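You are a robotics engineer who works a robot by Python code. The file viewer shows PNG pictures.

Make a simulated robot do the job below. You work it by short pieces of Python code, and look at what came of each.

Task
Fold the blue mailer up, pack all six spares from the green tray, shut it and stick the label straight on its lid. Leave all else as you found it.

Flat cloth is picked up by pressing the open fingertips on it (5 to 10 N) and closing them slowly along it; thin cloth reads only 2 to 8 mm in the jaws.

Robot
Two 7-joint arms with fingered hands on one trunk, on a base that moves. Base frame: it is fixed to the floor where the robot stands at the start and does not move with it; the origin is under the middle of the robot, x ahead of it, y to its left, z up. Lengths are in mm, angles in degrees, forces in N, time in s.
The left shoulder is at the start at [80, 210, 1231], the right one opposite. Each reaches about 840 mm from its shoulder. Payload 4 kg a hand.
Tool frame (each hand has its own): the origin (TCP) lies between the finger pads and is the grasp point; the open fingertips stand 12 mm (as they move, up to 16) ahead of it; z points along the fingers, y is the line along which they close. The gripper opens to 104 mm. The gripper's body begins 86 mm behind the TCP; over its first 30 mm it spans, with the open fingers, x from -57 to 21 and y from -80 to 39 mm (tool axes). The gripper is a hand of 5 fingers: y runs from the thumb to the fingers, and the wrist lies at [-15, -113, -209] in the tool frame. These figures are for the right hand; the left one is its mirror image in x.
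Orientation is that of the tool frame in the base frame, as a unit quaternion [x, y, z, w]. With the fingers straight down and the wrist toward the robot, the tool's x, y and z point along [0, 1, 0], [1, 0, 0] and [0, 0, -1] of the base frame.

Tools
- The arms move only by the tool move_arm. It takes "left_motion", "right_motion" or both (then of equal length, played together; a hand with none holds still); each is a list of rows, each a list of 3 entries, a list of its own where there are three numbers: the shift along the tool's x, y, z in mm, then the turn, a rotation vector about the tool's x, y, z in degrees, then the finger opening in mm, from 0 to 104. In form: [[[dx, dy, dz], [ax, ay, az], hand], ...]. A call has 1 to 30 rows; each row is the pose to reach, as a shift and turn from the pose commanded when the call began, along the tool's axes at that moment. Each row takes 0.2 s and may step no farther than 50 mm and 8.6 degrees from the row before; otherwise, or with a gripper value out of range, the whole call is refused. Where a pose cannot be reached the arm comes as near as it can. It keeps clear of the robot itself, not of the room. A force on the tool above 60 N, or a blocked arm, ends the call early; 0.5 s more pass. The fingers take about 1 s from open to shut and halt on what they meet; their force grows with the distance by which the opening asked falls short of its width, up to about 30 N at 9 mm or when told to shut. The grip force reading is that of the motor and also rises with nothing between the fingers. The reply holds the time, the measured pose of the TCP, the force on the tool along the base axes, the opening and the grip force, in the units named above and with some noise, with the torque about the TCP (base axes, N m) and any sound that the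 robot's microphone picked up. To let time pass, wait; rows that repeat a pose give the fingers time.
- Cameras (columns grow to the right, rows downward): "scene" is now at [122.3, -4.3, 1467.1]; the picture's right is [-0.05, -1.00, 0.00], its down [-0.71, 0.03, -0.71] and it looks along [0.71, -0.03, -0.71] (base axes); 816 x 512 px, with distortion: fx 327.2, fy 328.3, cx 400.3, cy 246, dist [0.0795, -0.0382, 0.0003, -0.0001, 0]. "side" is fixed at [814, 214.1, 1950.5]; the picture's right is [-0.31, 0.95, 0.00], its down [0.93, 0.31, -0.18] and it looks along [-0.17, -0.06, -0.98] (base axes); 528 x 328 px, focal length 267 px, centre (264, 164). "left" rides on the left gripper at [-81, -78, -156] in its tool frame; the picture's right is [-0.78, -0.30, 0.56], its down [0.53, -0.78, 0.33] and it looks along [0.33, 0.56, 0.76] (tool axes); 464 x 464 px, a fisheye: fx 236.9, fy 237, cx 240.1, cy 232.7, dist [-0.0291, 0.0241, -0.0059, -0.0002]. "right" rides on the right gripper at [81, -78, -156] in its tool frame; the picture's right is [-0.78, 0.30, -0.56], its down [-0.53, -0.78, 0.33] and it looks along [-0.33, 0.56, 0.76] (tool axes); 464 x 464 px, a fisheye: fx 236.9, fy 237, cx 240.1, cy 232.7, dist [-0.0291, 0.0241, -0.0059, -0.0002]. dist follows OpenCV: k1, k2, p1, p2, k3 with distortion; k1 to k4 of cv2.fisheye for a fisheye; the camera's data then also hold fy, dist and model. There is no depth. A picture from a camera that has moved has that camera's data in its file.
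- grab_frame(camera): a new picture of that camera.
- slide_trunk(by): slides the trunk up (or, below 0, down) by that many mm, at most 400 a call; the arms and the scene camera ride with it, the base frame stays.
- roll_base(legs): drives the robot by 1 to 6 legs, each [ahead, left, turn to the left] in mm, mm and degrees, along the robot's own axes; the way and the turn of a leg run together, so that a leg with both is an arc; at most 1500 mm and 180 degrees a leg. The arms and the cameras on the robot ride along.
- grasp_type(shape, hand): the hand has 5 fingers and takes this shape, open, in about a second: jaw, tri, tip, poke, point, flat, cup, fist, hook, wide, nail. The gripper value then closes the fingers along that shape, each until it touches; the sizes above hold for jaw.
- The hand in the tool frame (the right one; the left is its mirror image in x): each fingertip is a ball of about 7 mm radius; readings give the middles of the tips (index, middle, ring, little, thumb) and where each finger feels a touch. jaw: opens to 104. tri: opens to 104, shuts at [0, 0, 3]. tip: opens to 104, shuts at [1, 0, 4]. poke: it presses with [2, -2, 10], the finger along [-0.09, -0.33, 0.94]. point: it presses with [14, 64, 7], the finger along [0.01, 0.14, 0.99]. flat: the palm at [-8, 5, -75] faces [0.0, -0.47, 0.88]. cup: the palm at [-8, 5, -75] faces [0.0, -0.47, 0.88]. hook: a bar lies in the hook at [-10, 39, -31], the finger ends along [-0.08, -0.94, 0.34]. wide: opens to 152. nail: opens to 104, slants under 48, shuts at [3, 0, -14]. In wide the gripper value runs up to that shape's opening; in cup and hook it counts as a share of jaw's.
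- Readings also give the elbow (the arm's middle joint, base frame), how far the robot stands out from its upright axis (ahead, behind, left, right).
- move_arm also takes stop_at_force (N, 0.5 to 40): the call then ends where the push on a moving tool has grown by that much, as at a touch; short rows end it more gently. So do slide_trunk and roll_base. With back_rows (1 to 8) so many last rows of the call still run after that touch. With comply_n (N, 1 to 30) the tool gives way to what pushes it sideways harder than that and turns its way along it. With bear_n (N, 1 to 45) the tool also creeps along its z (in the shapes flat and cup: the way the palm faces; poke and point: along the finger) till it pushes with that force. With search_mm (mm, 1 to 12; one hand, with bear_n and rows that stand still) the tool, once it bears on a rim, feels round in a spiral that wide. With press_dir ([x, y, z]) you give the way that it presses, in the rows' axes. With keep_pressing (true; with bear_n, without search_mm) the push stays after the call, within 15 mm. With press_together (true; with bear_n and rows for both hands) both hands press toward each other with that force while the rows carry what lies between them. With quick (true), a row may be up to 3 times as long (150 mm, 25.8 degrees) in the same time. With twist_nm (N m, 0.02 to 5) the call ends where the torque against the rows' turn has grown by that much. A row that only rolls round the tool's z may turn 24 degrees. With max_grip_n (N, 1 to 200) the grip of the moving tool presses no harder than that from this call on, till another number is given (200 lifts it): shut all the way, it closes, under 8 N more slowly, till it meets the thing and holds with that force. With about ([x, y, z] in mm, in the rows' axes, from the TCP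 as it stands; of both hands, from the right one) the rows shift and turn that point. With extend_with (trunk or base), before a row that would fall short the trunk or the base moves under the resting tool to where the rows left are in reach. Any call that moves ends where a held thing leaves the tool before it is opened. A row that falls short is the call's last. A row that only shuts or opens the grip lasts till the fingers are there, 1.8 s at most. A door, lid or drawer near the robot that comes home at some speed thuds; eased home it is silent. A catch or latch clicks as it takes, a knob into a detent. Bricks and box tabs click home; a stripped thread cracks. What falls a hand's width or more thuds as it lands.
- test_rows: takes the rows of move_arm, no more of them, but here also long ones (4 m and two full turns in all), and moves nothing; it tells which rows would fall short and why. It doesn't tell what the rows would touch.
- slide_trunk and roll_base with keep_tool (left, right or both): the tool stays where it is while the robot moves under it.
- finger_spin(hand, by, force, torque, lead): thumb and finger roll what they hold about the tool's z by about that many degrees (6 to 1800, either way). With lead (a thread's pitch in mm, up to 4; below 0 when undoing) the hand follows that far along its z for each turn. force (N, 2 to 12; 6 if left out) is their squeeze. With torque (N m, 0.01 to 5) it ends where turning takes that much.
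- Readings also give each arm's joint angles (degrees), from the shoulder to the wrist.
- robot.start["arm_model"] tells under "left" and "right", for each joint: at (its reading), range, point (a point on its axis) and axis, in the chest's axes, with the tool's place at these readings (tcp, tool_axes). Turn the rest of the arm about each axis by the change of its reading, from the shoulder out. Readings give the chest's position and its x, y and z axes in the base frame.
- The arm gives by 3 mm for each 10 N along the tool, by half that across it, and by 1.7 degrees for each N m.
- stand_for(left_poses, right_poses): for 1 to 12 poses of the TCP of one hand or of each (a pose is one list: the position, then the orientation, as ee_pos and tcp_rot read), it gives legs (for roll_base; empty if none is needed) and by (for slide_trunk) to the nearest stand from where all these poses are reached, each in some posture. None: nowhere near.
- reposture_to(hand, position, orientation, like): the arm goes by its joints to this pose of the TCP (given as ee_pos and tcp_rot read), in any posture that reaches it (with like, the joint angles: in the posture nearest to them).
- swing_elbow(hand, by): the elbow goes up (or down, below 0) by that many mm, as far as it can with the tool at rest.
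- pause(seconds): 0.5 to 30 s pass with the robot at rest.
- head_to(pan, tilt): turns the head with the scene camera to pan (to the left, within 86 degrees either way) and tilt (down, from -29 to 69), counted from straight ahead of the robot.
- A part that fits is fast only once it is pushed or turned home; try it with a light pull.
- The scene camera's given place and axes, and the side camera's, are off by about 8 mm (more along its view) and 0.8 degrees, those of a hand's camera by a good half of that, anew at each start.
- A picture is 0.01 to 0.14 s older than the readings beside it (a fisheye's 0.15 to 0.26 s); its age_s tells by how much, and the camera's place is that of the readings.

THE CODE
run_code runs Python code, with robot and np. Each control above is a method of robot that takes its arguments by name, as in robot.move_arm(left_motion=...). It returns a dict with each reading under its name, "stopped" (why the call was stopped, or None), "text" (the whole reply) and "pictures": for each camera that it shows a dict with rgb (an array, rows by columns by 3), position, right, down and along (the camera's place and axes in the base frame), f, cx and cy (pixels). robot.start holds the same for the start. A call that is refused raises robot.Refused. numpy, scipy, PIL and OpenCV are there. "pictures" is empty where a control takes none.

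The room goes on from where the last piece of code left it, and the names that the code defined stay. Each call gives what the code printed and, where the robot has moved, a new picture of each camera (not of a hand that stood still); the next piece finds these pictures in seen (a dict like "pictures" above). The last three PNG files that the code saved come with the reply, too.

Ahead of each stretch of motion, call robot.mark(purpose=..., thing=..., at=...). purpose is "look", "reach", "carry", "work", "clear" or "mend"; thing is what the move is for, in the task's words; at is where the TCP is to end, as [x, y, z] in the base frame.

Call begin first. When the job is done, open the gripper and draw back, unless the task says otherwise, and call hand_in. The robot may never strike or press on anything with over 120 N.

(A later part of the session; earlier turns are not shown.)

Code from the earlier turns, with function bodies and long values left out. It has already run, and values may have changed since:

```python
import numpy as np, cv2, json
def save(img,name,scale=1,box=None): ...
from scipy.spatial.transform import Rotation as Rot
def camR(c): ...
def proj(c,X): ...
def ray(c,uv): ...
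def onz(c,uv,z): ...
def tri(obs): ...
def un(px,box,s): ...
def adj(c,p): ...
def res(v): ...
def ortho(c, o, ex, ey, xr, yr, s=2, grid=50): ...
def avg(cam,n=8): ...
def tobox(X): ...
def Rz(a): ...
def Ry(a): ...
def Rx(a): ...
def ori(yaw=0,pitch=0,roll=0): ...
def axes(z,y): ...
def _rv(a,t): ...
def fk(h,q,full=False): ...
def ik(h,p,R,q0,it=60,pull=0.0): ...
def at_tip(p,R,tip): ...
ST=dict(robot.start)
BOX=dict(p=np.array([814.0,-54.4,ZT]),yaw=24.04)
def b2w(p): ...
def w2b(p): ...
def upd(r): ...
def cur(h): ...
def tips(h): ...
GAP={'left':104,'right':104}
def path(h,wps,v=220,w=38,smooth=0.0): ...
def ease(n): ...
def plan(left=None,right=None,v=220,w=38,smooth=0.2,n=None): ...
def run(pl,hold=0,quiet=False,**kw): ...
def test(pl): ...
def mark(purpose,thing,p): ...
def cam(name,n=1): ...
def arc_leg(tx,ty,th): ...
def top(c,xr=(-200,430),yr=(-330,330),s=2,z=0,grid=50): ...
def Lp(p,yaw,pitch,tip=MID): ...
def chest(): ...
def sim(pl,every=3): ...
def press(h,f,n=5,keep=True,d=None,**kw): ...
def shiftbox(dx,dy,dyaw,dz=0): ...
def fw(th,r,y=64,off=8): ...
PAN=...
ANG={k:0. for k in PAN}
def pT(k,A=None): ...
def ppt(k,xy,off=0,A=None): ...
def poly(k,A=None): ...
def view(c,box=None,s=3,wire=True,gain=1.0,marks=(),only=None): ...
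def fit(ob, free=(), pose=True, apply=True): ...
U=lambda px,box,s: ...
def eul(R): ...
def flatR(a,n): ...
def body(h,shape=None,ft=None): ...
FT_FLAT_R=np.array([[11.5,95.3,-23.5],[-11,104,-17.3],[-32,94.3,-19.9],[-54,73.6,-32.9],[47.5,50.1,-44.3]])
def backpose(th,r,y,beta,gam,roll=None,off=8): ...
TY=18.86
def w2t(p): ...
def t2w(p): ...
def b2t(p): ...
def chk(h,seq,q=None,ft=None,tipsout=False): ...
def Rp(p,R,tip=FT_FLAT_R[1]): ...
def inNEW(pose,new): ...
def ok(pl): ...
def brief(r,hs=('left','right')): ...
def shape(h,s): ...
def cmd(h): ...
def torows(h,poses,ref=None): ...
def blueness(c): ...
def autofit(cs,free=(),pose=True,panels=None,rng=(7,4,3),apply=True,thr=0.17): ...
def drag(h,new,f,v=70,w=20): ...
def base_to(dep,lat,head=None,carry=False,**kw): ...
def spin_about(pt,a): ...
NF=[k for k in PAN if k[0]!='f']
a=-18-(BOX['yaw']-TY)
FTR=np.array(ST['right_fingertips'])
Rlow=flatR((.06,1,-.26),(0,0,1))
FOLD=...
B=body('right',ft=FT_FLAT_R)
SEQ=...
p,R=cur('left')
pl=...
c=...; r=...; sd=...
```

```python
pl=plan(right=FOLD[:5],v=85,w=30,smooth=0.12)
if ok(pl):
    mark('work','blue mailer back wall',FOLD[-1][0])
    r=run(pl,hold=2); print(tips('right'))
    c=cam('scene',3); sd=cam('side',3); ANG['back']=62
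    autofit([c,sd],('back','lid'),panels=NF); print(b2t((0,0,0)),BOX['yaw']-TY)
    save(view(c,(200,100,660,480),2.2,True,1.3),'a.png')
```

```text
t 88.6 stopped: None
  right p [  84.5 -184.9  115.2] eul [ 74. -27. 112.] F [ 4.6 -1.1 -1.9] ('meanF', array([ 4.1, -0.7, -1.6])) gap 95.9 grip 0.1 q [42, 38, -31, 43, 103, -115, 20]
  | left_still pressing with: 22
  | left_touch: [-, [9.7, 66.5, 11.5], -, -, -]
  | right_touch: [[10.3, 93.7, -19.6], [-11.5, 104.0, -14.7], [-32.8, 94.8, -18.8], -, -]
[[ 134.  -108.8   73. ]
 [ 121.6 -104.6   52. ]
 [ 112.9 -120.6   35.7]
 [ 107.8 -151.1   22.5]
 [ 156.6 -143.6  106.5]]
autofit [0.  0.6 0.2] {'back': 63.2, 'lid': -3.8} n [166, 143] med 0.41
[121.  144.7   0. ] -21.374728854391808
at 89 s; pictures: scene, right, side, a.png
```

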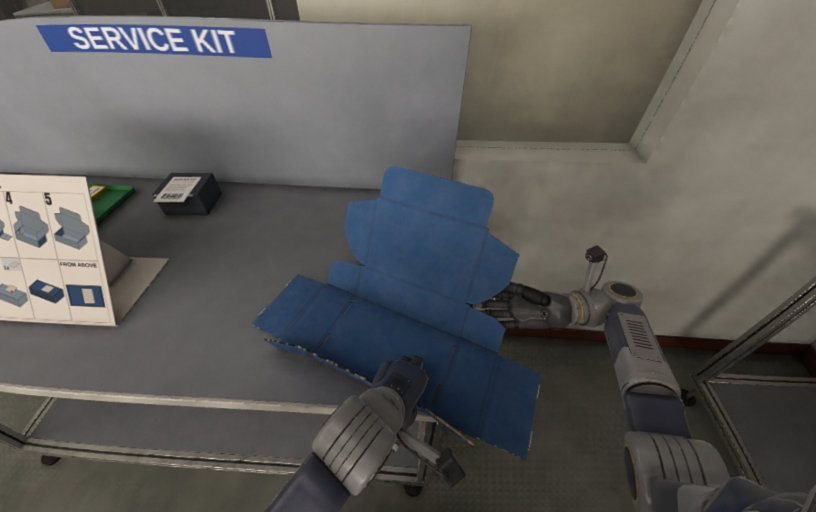

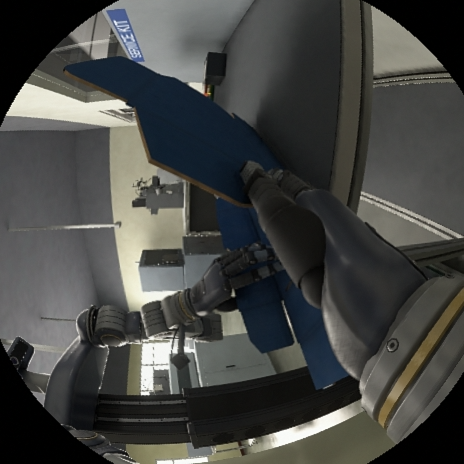

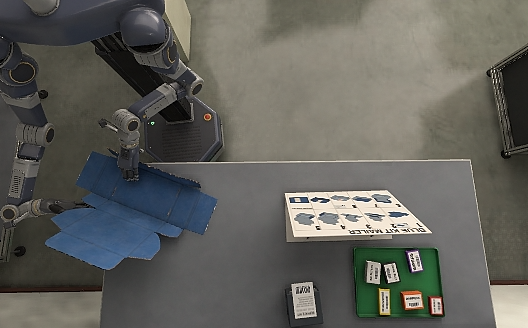

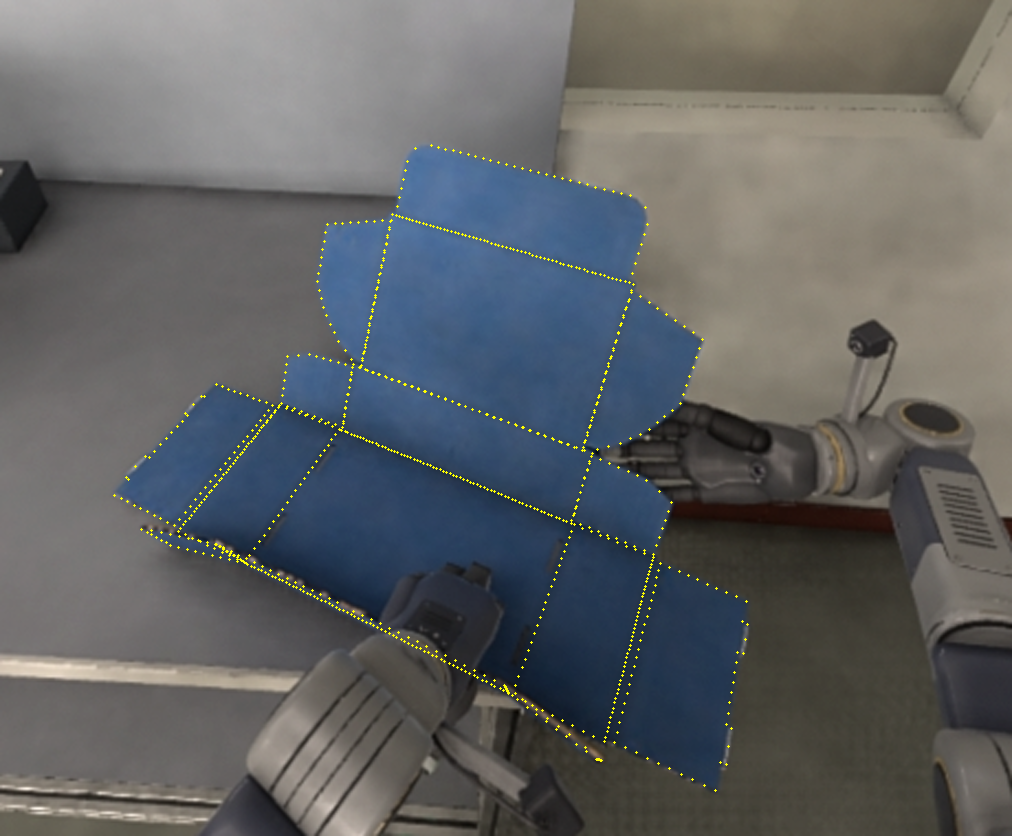

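```python
F2=[backpose(th,r_,-106,b,g,ro) for th,r_,b,g,ro in [(90,62,12,20,86),(112,59,17,20,108),(137,56,22,20,128)]]
pl=plan(right=F2,v=85,w=30,smooth=0.12)
if ok(pl):
    r=run(pl,hold=3); print(tips('right'))
    c=cam('scene',3); sd=cam('side',3); ANG.update(back=130,lid=3)
    autofit([c,sd],('back','lid'),panels=NF); print(b2t((0,0,0)),BOX['yaw']-TY)
    save(view(c,(200,100,660,500),2.2,True,1.3),'a.png'); save(view(sd,(40,120,240,260),5,True,1.3),'b.png')
    print(ST['right_moment'])
```

```text
t 92.3 stopped: None
  right p [  -6.4 -197.6   61.7] eul [ 72. -10.  49.] F [1.3 1.8 3.1] ('meanF', array([ 1.3, -0.2,  3.1])) gap 0.1 grip 0.0 q [68, 32, -64, 90, 82, -103, -11]
  | left_still pressing with: 22
  | left_touch: [-, [9.1, 62.3, 11.0], -, -, -]
  | right_touch: [-, [-11.0, 104.2, -11.7], -, -, -]
[[  34.1 -106.4   67.5]
 [  44.5 -106.5   45.7]
 [  61.  -121.    35.5]
 [  76.2 -149.6   30.7]
 [  23.8 -137.3  111.1]]
autofit [ 0.6 -0.9 -0.1] {'back': 121.3, 'lid': 19.0} n [172, 174] med 0.24
[121.3 143.6   0. ] -21.49450158698893
[0.27, -0.13, -0.12]
at 92 s; pictures: scene, right, left, side, a.png, b.png
```

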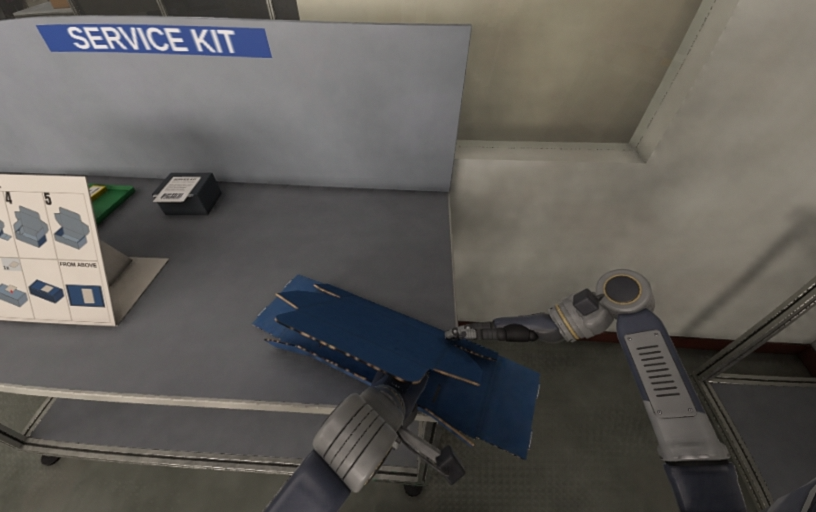

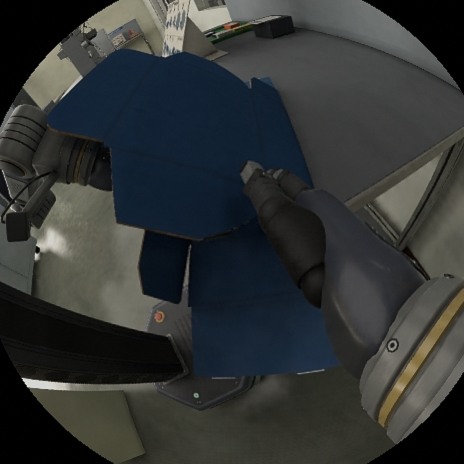

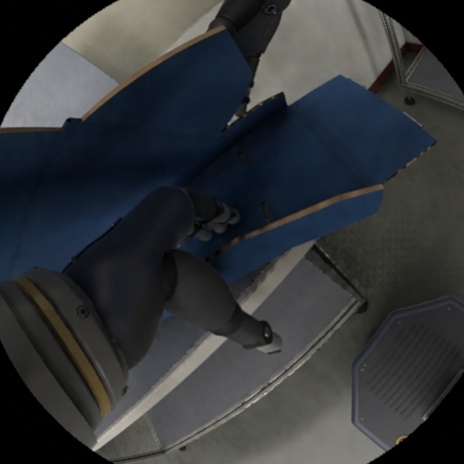

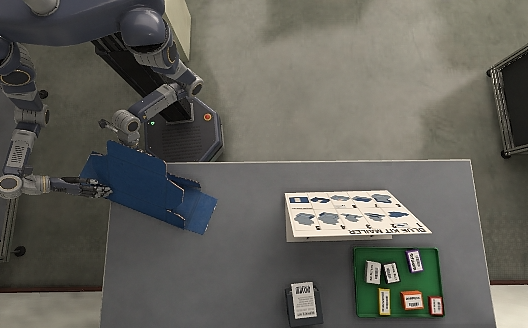

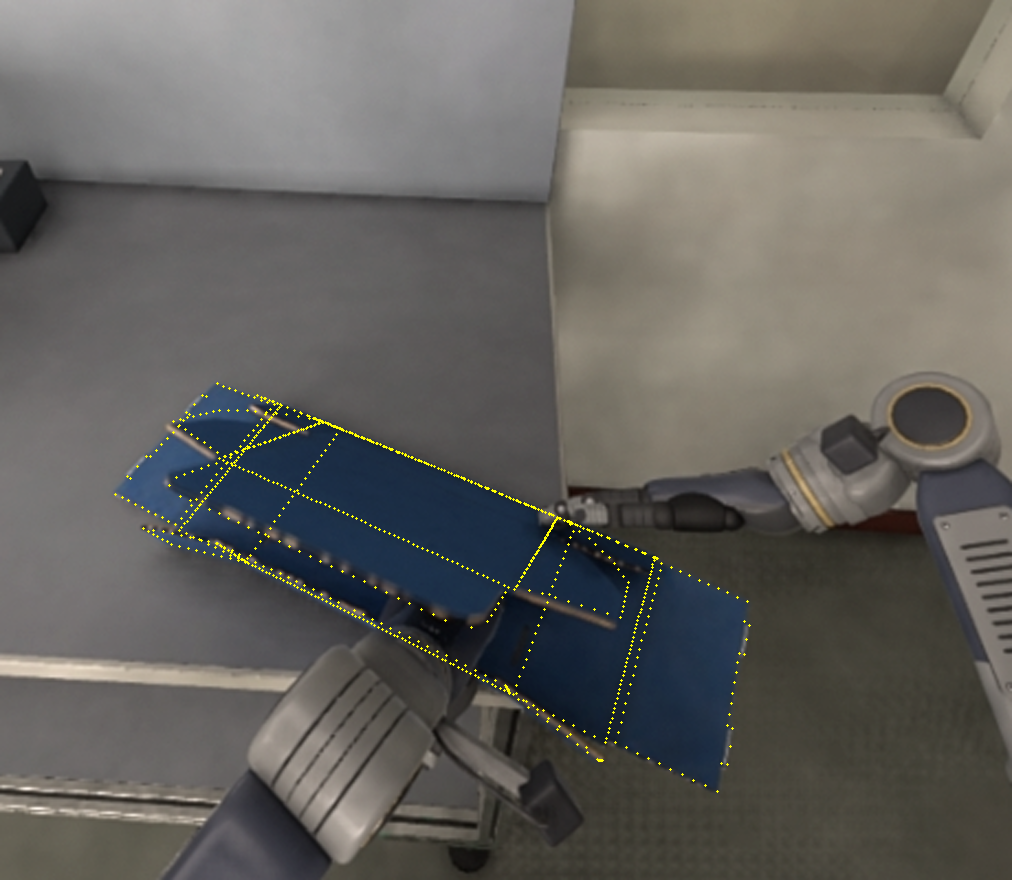

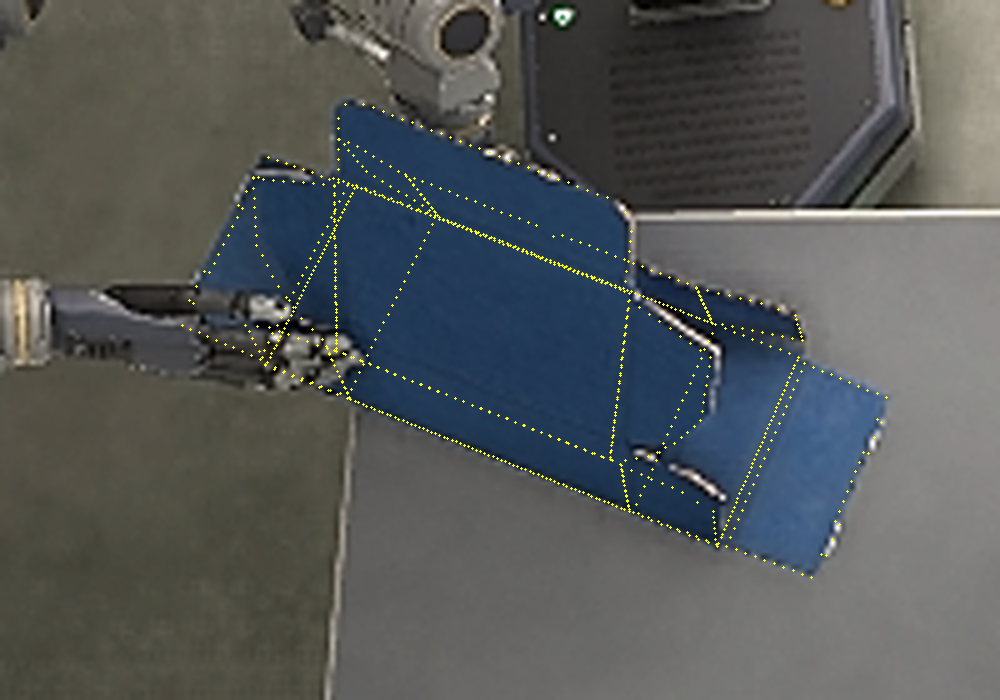

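```python
ANG.update(back=134,lid=5)
for s_ in (2,4,6):
    r=upd(robot.pause(seconds=s_)); Q=Rz(BOX['yaw']).T
    print(r['time_s'],Q@np.array(r.get('right_mean force',r['right_force'])),(Q@np.array(r['right_moment'])).round(2).tolist(),tips('right')[1],tips('left')[1])
```

```text
94.5 [ 1.2 -0.3  2.1] [0.13, -0.14, -0.24] [  53.7 -102.3   47.4] [-28.  -70.8   6.1]
98.6 [2.4 0.8 1. ] [0.1, -0.12, -0.14] [  49.8 -103.3   46. ] [-28.3 -70.5   6.1]
104.6 [1.8 0.2 1.2] [0.13, -0.1, -0.17] [  49.7 -103.4   46.1] [-28.3 -70.5   6.1]
at 105 s; pictures: scene, right, side
```

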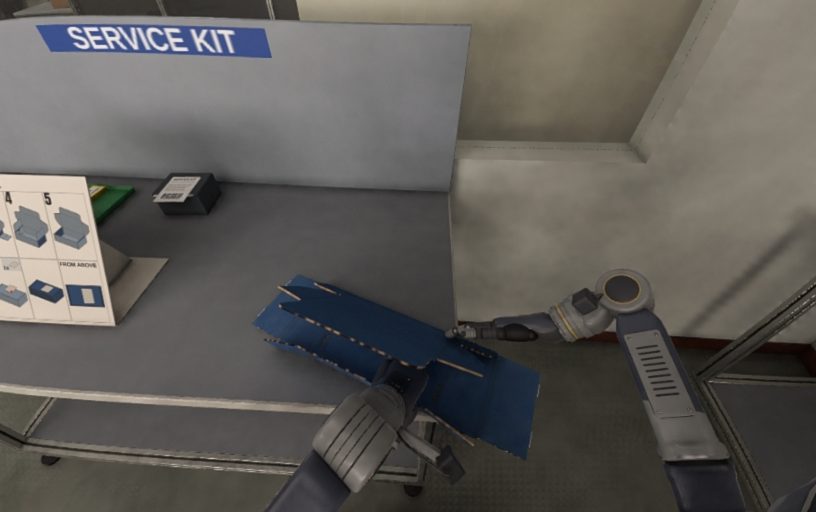

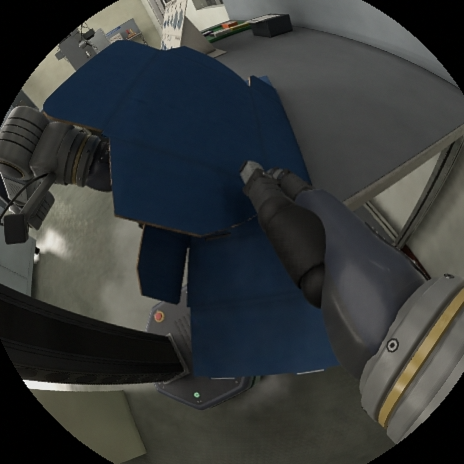

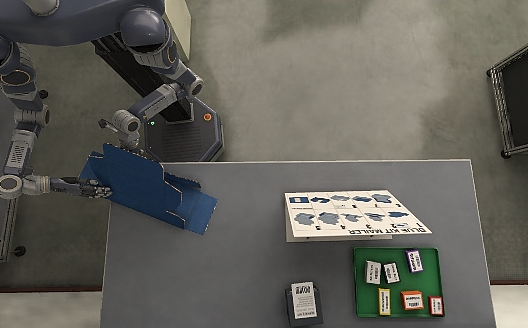

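```python
def earpt(which,side,th,phi,l=55,h=45,off=8.5):
    sx=1 if which=='back' else -1; sy=1 if side=='L' else -1; t=np.radians(th); f=np.radians(phi)
    u=np.array([sx*np.cos(t),0,np.sin(t)]); n=np.array([-sx*np.sin(t),0,np.cos(t)]); oy=np.array([0,sy,0.])
    return np.array([sx*81,sy*125,0])+h*u+l*(np.cos(f)*oy+np.sin(f)*n)+off*(np.sin(f)*oy-np.cos(f)*n)
def shake(yaw,down,roll=90):
    # right flat hand: fingers along +y turned forward by yaw, tilted down; roll 90 = palm toward robot, 0 = palm up, 180 = palm down
    a=np.array([np.sin(np.radians(yaw))*np.cos(np.radians(down)),np.cos(np.radians(yaw))*np.cos(np.radians(down)),-np.sin(np.radians(down))])
    hz=np.array([-np.cos(np.radians(yaw)),np.sin(np.radians(yaw)),0]); up=np.cross(hz,a); up*=np.sign(up[2])
    return flatR(a,np.cos(np.radians(roll))*up+np.sin(np.radians(roll))*hz)
REL=[backpose(112,57,-110,14,22,108),backpose(90,55,-128,6,25,90),Rp(earpt('back','R',66,0,l=38,h=50),shake(6,27,76)),Rp(earpt('back','R',57,0,l=54,h=50),shake(12,27,70))]
EARB=[Rp(earpt('back','R',th,ph,h=46),shake(y,27,ro)) for th,ph,y,ro in [(70,20,10,74),(73,45,10,78),(71,68,12,80),(66,90,16,80),(62,110,22,78),(58,130,28,75),(55,145,32,72),(53,158,35,70)]]
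chk('right',REL+EARB,ft=FT_FLAT_R,tipsout=True)
pl=plan(right=REL,v=85,w=32,smooth=0.12)
print(ok(pl))
```

```text
0 [68, 41, -71, 79, 101, -98, -1] err 0 0 elb [ -98. -502.  148.] wr [ 161. -353.  185.] low 24 little
    tips [[63.0, -111.0, 80.0], [67.0, -110.0, 56.0], [72.0, -127.0, 41.0], [82.0, -157.0, 32.0], [55.0, -143.0, 132.0]]
1 [69, 47, -77, 71, 114, -95, 7] err 0 0 elb [ -82. -521.  172.] wr [ 182. -379.  167.] low 22 little
    tips [[91.0, -128.0, 80.0], [89.0, -128.0, 55.0], [88.0, -146.0, 40.0], [92.0, -177.0, 30.0], [93.0, -158.0, 133.0]]
2 [83, 41, -79, 77, 111, -91, 21] err 0 0 elb [-137. -532.  150.] wr [ 145. -429.  152.] low 13 little
    tips [[116.0, -163.0, 66.0], [109.0, -163.0, 42.0], [100.0, -180.0, 29.0], [93.0, -211.0, 21.0], [119.0, -192.0, 120.0]]
3 [90, 34, -77, 80, 107, -91, 28] err 0 0 elb [-172. -517.  128.] wr [ 121. -450.  142.] low 9 little
    tips [[124.0, -181.0, 61.0], [115.0, -179.0, 37.0], [103.0, -194.0, 25.0], [90.0, -223.0, 17.0], [128.0, -211.0, 114.0]]
4 [94, 32, -78, 86, 103, -96, 27] err 0 0 elb [-188. -512.  122.] wr [ 103. -448.  155.] low 18 little
    tips [[94.0, -181.0, 71.0], [87.0, -180.0, 47.0], [76.0, -196.0, 34.0], [66.0, -226.0, 26.0], [96.0, -210.0, 125.0]]
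5 [100, 31, -84, 92, 102, -94, 27] err 0 0 elb [-205. -514.  121.] wr [  82. -437.  166.] low 24 little
    tips [[69.0, -171.0, 78.0], [63.0, -170.0, 54.0], [53.0, -186.0, 40.0], [45.0, -217.0, 32.0], [69.0, -199.0, 132.0]]
6 [105, 37, -96, 98, 106, -84, 27] err 0 0 elb [-211. -543.  140.] wr [  61. -420.  173.] low 29 little
    tips [[56.0, -154.0, 83.0], [51.0, -153.0, 59.0], [41.0, -170.0, 45.0], [33.0, -200.0, 37.0], [53.0, -182.0, 138.0]]
7 [103, 48, -107, 103, 114, -65, 27] err 0 0 elb [-195. -586.  182.] wr [  41. -400.  179.] low 34 little
    tips [[55.0, -134.0, 89.0], [49.0, -134.0, 64.0], [39.0, -149.0, 51.0], [28.0, -179.0, 42.0], [50.0, -162.0, 143.0]]
8 [101, 54, -115, 108, 118, -48, 29] err 0 0 elb [-181. -604.  208.] wr [  17. -379.  179.] low 36 little
    tips [[60.0, -116.0, 90.0], [54.0, -114.0, 66.0], [42.0, -128.0, 53.0], [27.0, -157.0, 44.0], [54.0, -144.0, 145.0]]
9 [99, 55, -120, 111, 118, -34, 34] err 0 0 elb [-167. -604.  213.] wr [  -1. -357.  174.] low 35 little
    tips [[71.0, -99.0, 88.0], [65.0, -96.0, 64.0], [50.0, -108.0, 51.0], [32.0, -134.0, 43.0], [64.0, -127.0, 142.0]]
10 [97, 53, -122, 111, 116, -26, 39] err 0 0 elb [-159. -598.  208.] wr [ -10. -341.  166.] low 31 little
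    tips [[83.0, -89.0, 83.0], [76.0, -85.0, 60.0], [59.0, -95.0, 47.0], [38.0, -119.0, 39.0], [75.0, -118.0, 137.0]]
11 [95, 52, -123, 110, 114, -20, 43] err 0 0 elb [-154. -591.  201.] wr [ -15. -328.  158.] low 26 little
    tips [[93.0, -82.0, 77.0], [86.0, -77.0, 54.0], [68.0, -86.0, 41.0], [46.0, -108.0, 34.0], [85.0, -111.0, 131.0]]
True
at 105 s; pictures: scene, side
```

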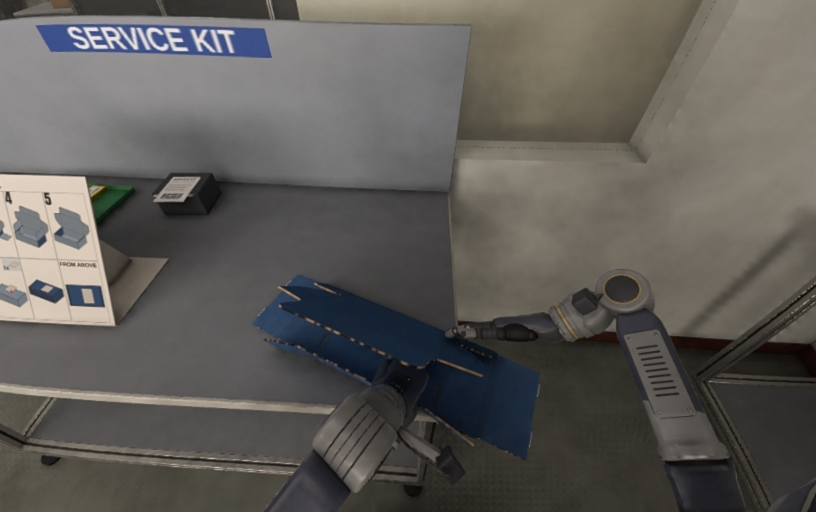

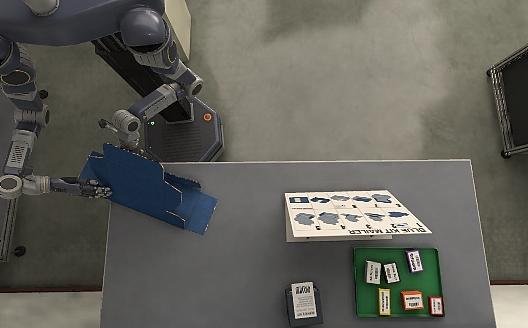

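```python
REL=[backpose(112,57,-110,14,22,108),backpose(90,55,-128,8,25,86),Rp(earpt('back','R',66,0,l=38,h=50),shake(5,27,64)),Rp(earpt('back','R',57,0,l=54,h=50),shake(10,27,62))]
pl=plan(right=REL,v=85,w=32,smooth=0.12)
mark('reach','blue mailer right back ear',REL[-1][0])
r=run(pl,hold=2); print(tips('right'))
c=cam('scene',3); sd=cam('side',3); cl=cam('left',3); ANG.update(back=65,lid=-2)
autofit([c,sd],('back','lid'),panels=NF); print(b2t((0,0,0)),BOX['yaw']-TY)
save(view(c,(200,100,660,480),2.2,True,1.3),'a.png'); save(view(cl,(100,0,464,300),3,True,1.3),'b.png')
```

```text
t 107.6 stopped: None
  right p [  51.3 -227.   111.7] eul [ 48. -37. 101.] F [-0.2 -1.  -0.3] ('meanF', array([ 0.3, -0.2,  0. ])) gap 95.9 grip 0.1 q [83, 25, -59, 80, 98, -101, 36]
  | left_still pressing with: 22
  | left_touch: [-, [8.6, 61.5, 11.2], -, -, -]
[[ 124.2 -183.7   60.6]
 [ 114.6 -180.8   37. ]
 [ 101.2 -195.8   23.6]
 [  86.8 -225.5   17.8]
 [ 133.5 -215.4  101.9]]
autofit [-0.8  1.   0.1] {'back': 70.2, 'lid': -4.3} n [169, 140] med 0.38
[120.9 144.8   0. ] -21.418446961557287
at 108 s; pictures: scene, right, side, a.png, b.png
```

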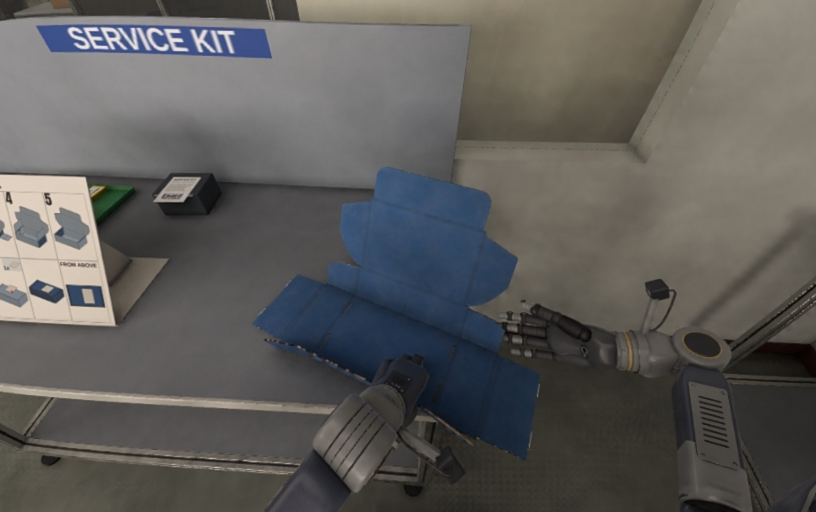

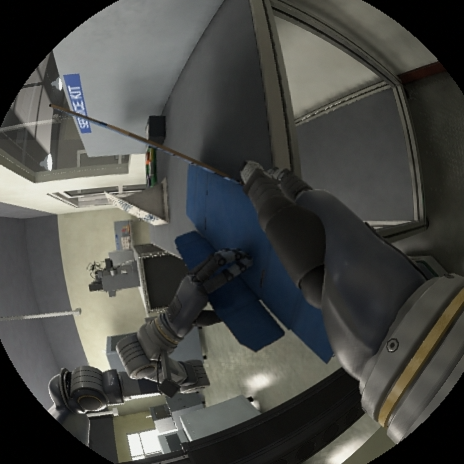

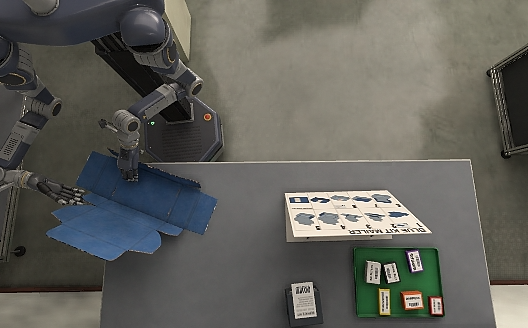

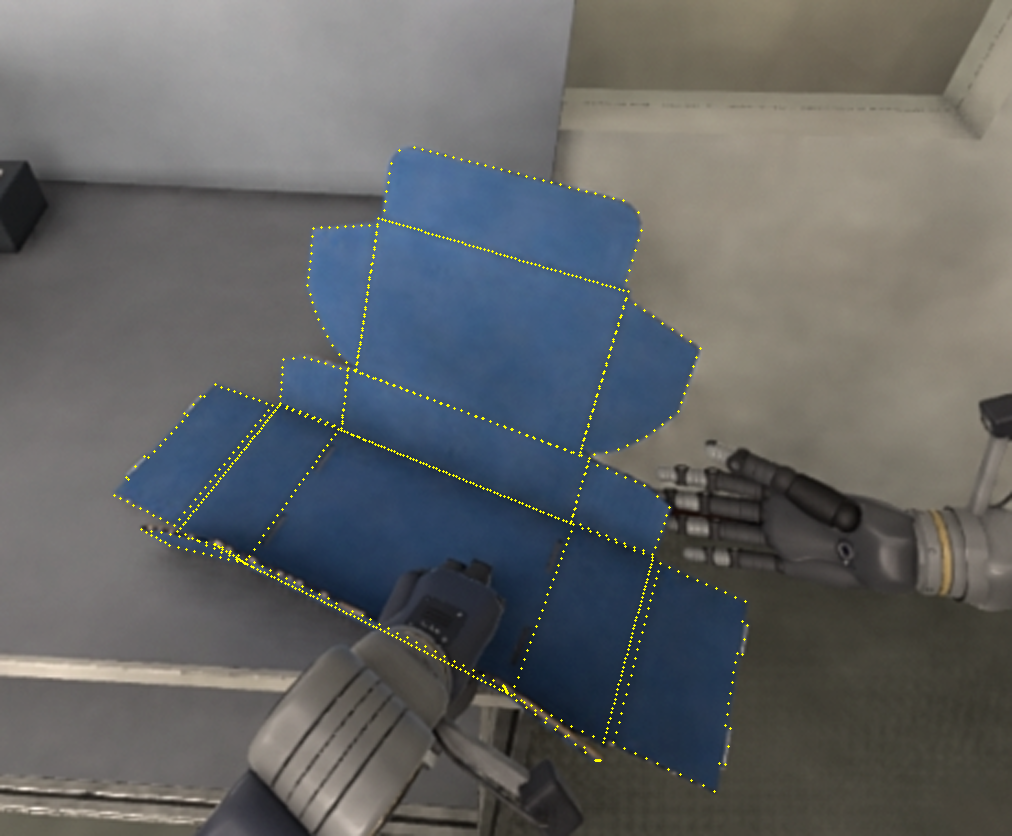

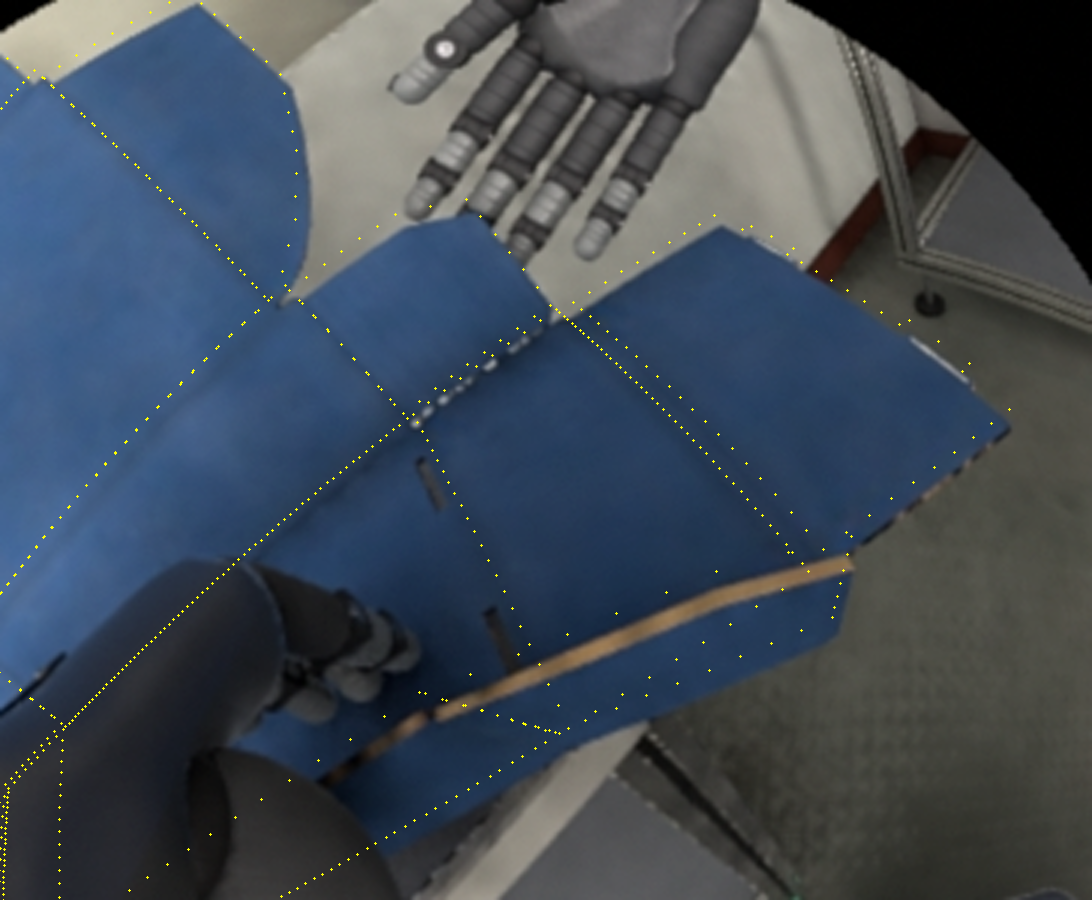

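```python
EARB=[Rp(earpt('back','R',th,ph,h=46),shake(y,27,ro)) for th,ph,y,ro in [(73,10,10,68),(77,35,10,76),(77,58,11,80),(73,80,14,80),(69,100,19,78),(65,120,25,76),(61,138,30,73),(58,152,33,71),(56,162,35,70)]]
pl=plan(right=EARB,v=75,w=32,smooth=0.1)
if ok(pl):
    mark('work','blue mailer right back ear',EARB[-1][0])
    r=run(pl,hold=2); print(tips('right'))
    c=cam('scene',3); cl=cam('left',3); ANG.update(back=60,bearR=155)
    save(view(c,(300,220,600,480),3,True,1.4),'a.png'); save(view(cl,(100,0,464,300),2.5,True,1.3),'b.png')
```

```text
t 112.4 stopped: None
  right p [  5.9 -91.7 117.6] eul [ 24. -33.  94.] F [-0.1 -0.1  1.6] ('meanF', array([-0.6, -0.1,  0.2])) gap 95.9 grip 0.0 q [86, -20, -53, 110, 58, -92, 36]
  | left_still pressing with: 22
  | left_touch: [-, [8.9, 62.1, 10.6], -, -, -]
  | right_touch: [-, [-15.2, 114.0, -18.4], -, -, -]
[[  94.5  -79.6   73.6]
 [  89.6  -76.5   50.2]
 [  72.1  -87.2   36.4]
 [  49.3 -108.2   28.6]
 [  87.4 -110.5  117.5]]
at 112 s; pictures: scene, right, side, a.png, b.png
```

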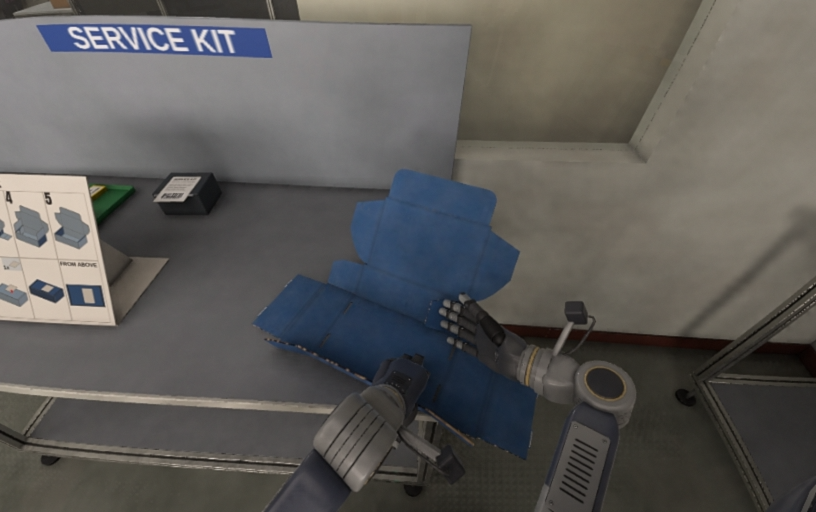

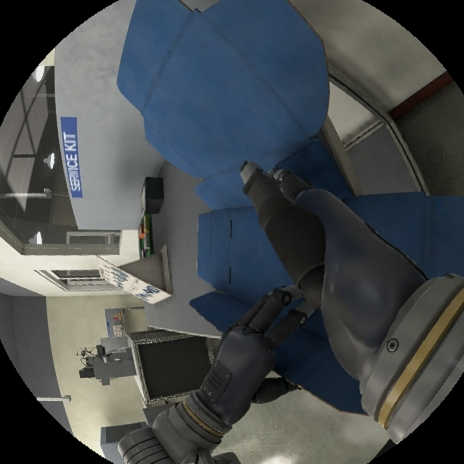

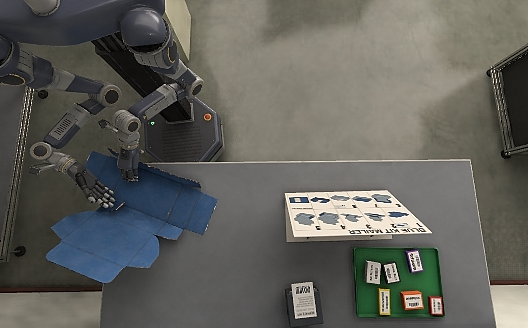

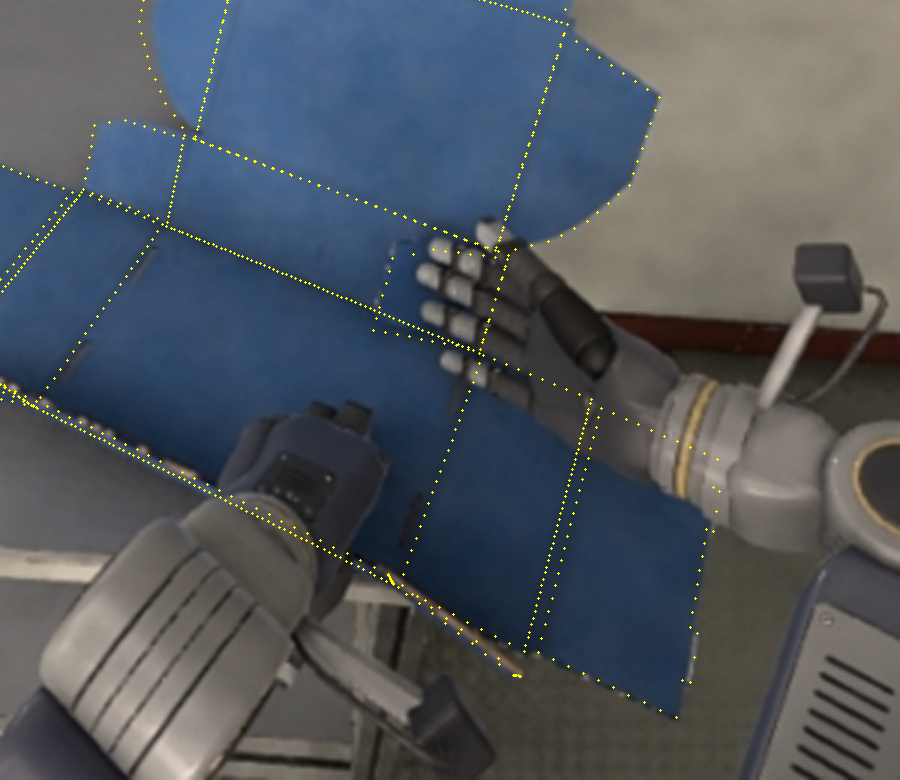

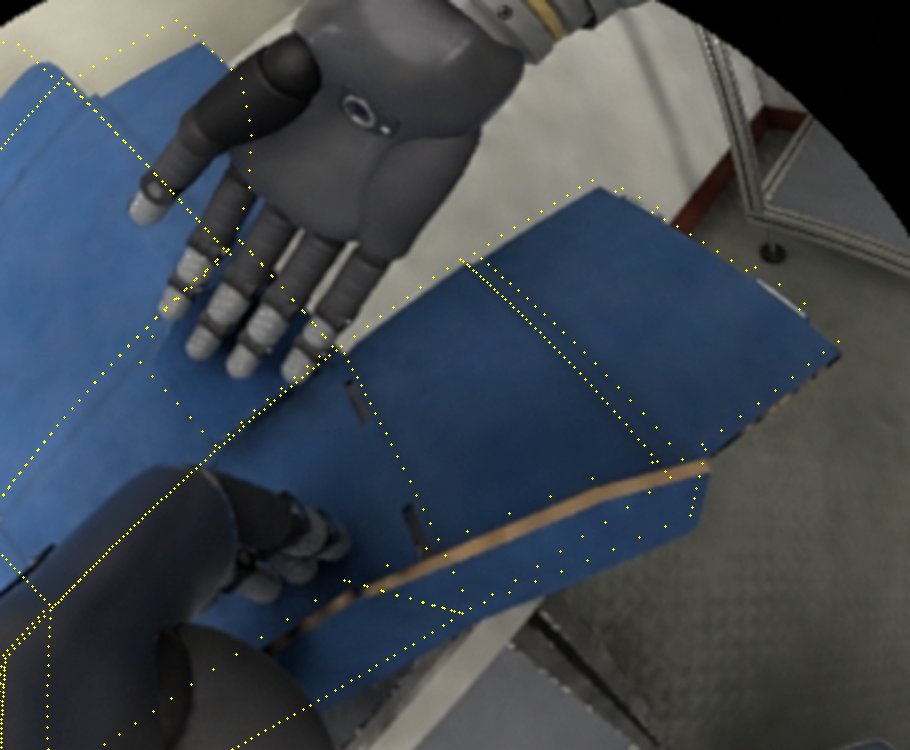

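```python
def merge(**pls):
    # each: (poses, delay rows)
    n=max(len(x)+d for x,d in pls.values()); out={}
    for h,(x,d) in pls.items():
        pc,Rc=cmd(h); out[h]=[(pc,Rc,GAP[h])]*d+list(x)+[x[-1]]*(n-len(x)-d)
    return out
BK=[Rp(earpt('back','R',th,ph,h=46),shake(y,27,ro)) for th,ph,y,ro in [(62,135,30,73),(66,108,24,77),(70,80,20,80)]]
TR_=[Rp((10,-195,58),shake(18,27,84)),Rp((-70,-232,50),shake(20,27,88)),Rp((-122,-226,44),shake(22,27,90)),Rp((-120,-182,41),shake(22,27,90))]
pr=plan(right=BK+TR_,v=150,smooth=0.12)['right']
p,R=cur('left')
plf=plan(left=[((-95,-78,24),ori(0,0),None,80),((-95,42,24),ori(0,0)),((-92,48,14),ori(0,-1),None,60)],v=170,smooth=0.12)['left']
print(len(pr),len(plf))
pl=merge(right=(pr,0),left=(plf,6))
if ok(pl):
    mark('reach','blue mailer right front ear',TR_[-1][0])
    r=run(pl); r=press('left',20,4); print(tips('right'))
    c=cam('scene',3); sd=cam('side',3); cl=cam('left',3); ANG.update(back=68,bearR=85,front=78)
    autofit([c,sd],('back','lid'),panels=[k for k in NF if k!='bearR']); print(b2t((0,0,0)),BOX['yaw']-TY)
    save(view(c,(230,220,600,500),3,True,1.4),'a.png'); save(view(cl,(100,0,464,400),2.5,True,1.3),'b.png')
```

```text
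14 7
t 118.8 stopped: None
  right p [-204.6 -222.2   91.1] eul [ 37. -24.  76.] F [0.5 0.  0.6]  gap 95.9 grip 0.1 q [-5, -53, 31, 126, 91, -84, 3]
  left p [-97.3  47.   12.3] eul [-0. -1.  0.] F [-3.  -2.5  9.8]  gap 103.3 grip 0.1 q [-2, -4, -11, 119, 7, -80, -13]
  | left_touch: [-, [9.3, 60.8, 11.2], -, -, -]
t 119.8 stopped: None
  left p [-98.3  47.3   9.7] eul [-0.  0.  0.] F [-5.  -4.  17.6] ('meanF', array([-3.9, -3. , 15.1])) gap 103.3 grip 0.1 q [-2, -6, -11, 119, 7, -77, -14]
  | left_still pressing with: 20
  | left_touch: [-, [8.1, 61.3, 11.4], -, -, -]
[[-118.2 -184.2   66.3]
 [-117.  -185.6   42.2]
 [-125.1 -203.6   27.2]
 [-136.1 -232.4   18.8]
 [-126.7 -210.9  112.6]]
autofit [ 1.1  0.1 -0. ] {'back': 54.8, 'lid': -8.6} n [181, 155] med 0.42
[122.  144.6   0. ] -21.43936742889609
at 120 s; pictures: scene, right, left, side, a.png, b.png
```

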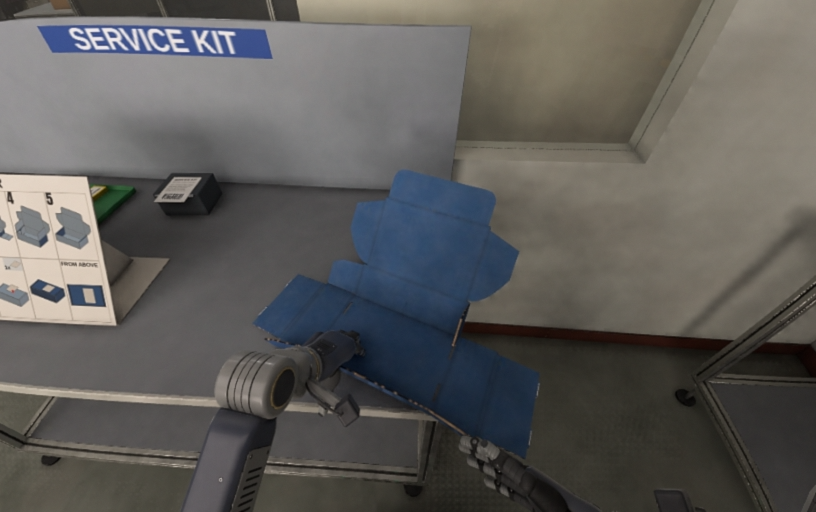

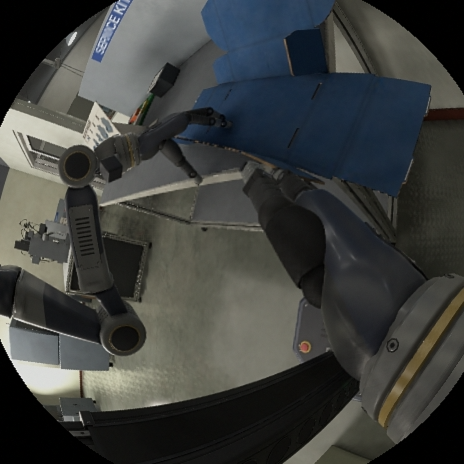

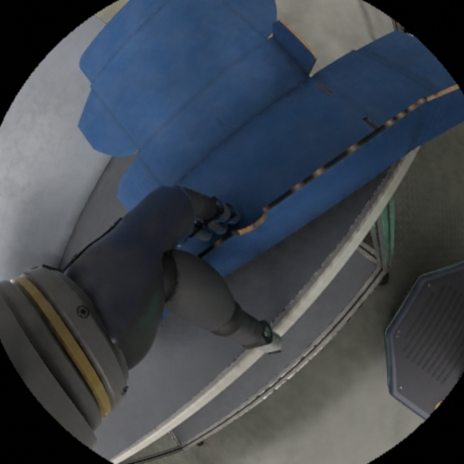

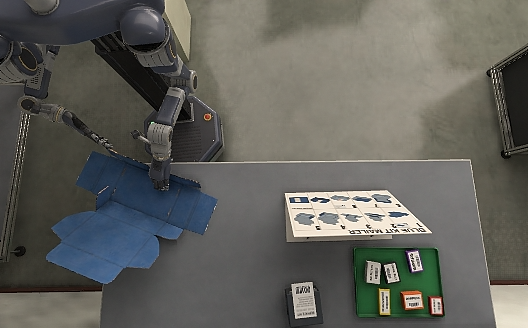

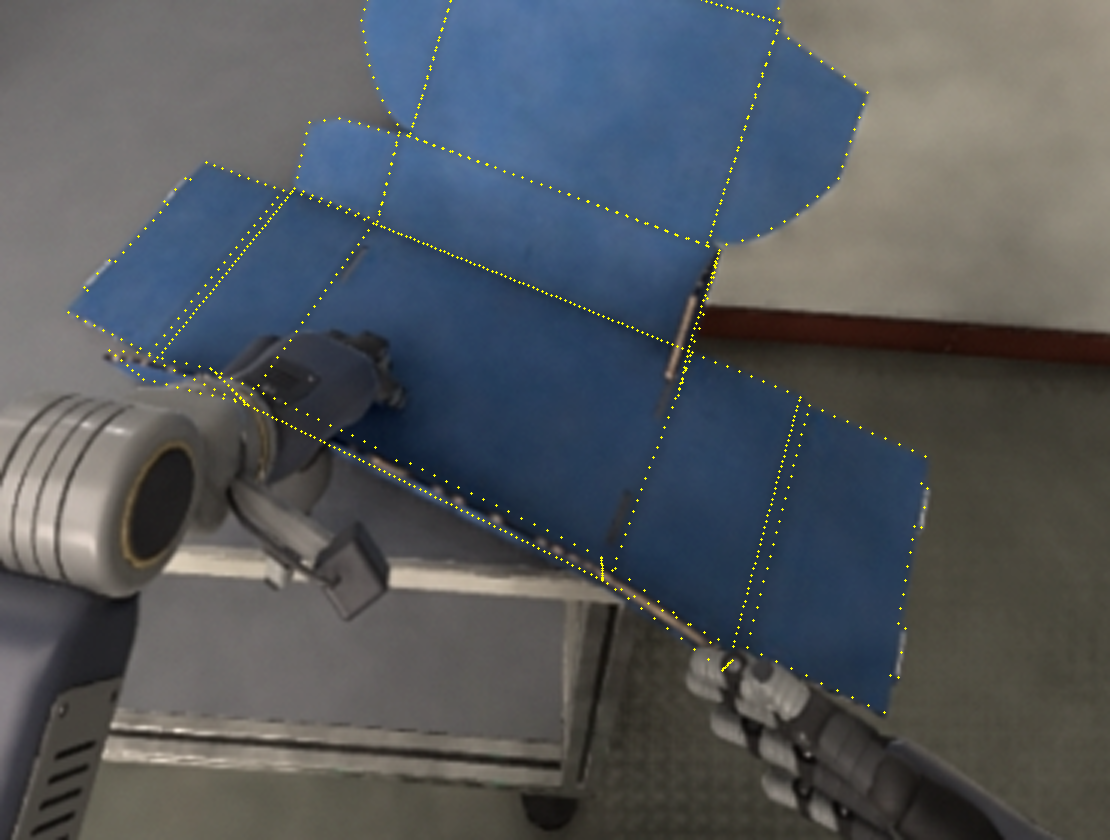

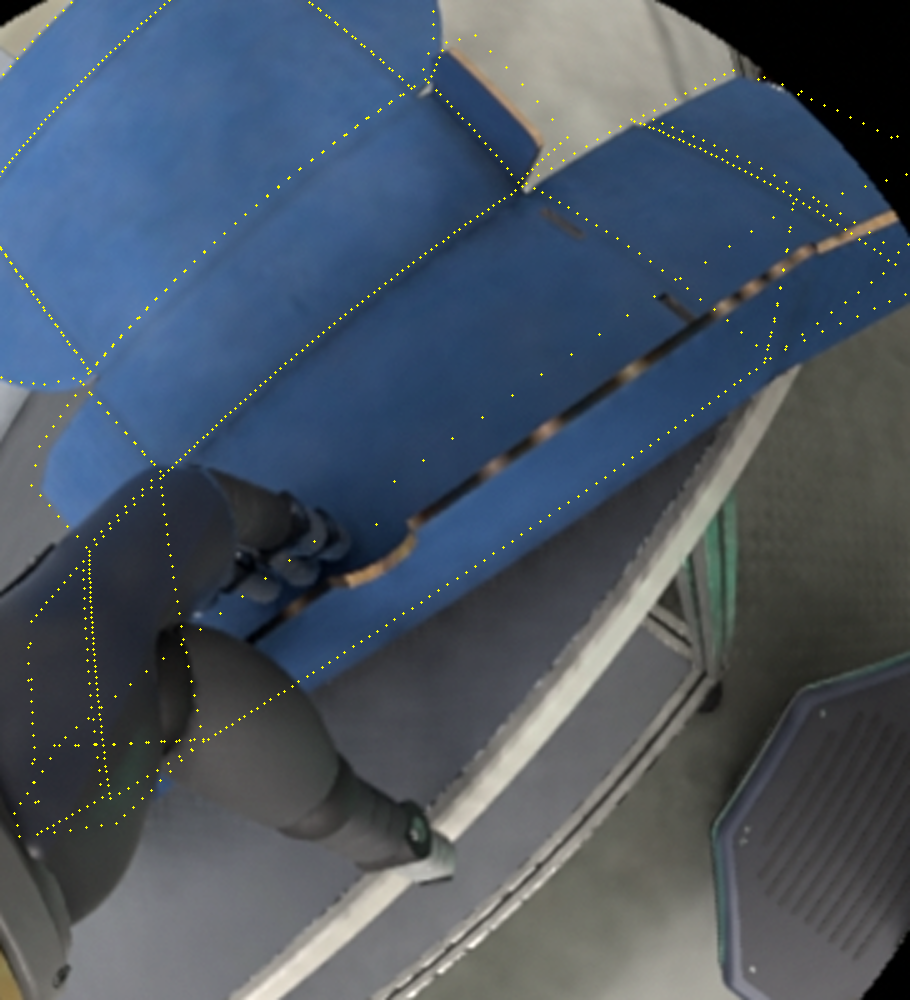

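```python
ANG.update(bearR=95,front=70)
def slide(h,d,f,n=4,dR=None,gap=None,pd=None):
    pc,Rc=cmd(h); g0=GAP[h]; g1=g0 if gap is None else gap
    ps=[(pc+np.array(d,float)*u,Rc if dR is None else Rot.from_rotvec(np.radians(dR)*u).as_matrix()@Rc,g0+(g1-g0)*u) for u in ease(n)]; ps+=[ps[-1]]*2
    kw={} if pd is None else dict(press_dir=(Rc.T@np.array(pd,float)).round(4).tolist())
    r=upd(robot.move_arm(**{h+'_motion':torows(h,ps,(pc,Rc))},bear_n=f,keep_pressing=True,**kw)); GAP[h]=g1; brief(r,(h,)); return r
mark('work','blue mailer front wall',cur('left')[0]+[26,0,0])
r=slide('left',(26,0,0),18); print(tips('left'))
c=cam('scene',3); cr=cam('right',3); cl=cam('left',3); ANG['front']=82
autofit([c],panels=[k for k in NF if k!='bearR'])
save(view(c,(230,290,560,480),3,True,1.4),'a.png'); save(view(cr,(90,60,370,240),4,True,1.5),'b.png')
```

```text
t 121.5 stopped: None
  left p [-73.1  49.2  10. ] eul [ 0. -0.  1.] F [-3.8  0.3 15. ] ('meanF', array([-6.6, -0.1, 16.1])) gap 98.9 grip 0.0 q [-3, 0, -12, 114, 6, -78, -11]
  | left_still pressing with: 18
  | left_touch: [-, [9.1, 72.0, 10.2], -, -, [-9.3, -27.8, -61.2]]
[[ -13.9   43.6    6. ]
 [  -6.9   62.5    6.8]
 [ -13.9   76.1   10.3]
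 [ -16.9   92.6   29.7]
 [-132.8   49.1    8.7]]
autofit [ 0.1  0.4 -0.1] {} n [172] med 0.28
at 122 s; pictures: scene, left, side, a.png, b.png
```

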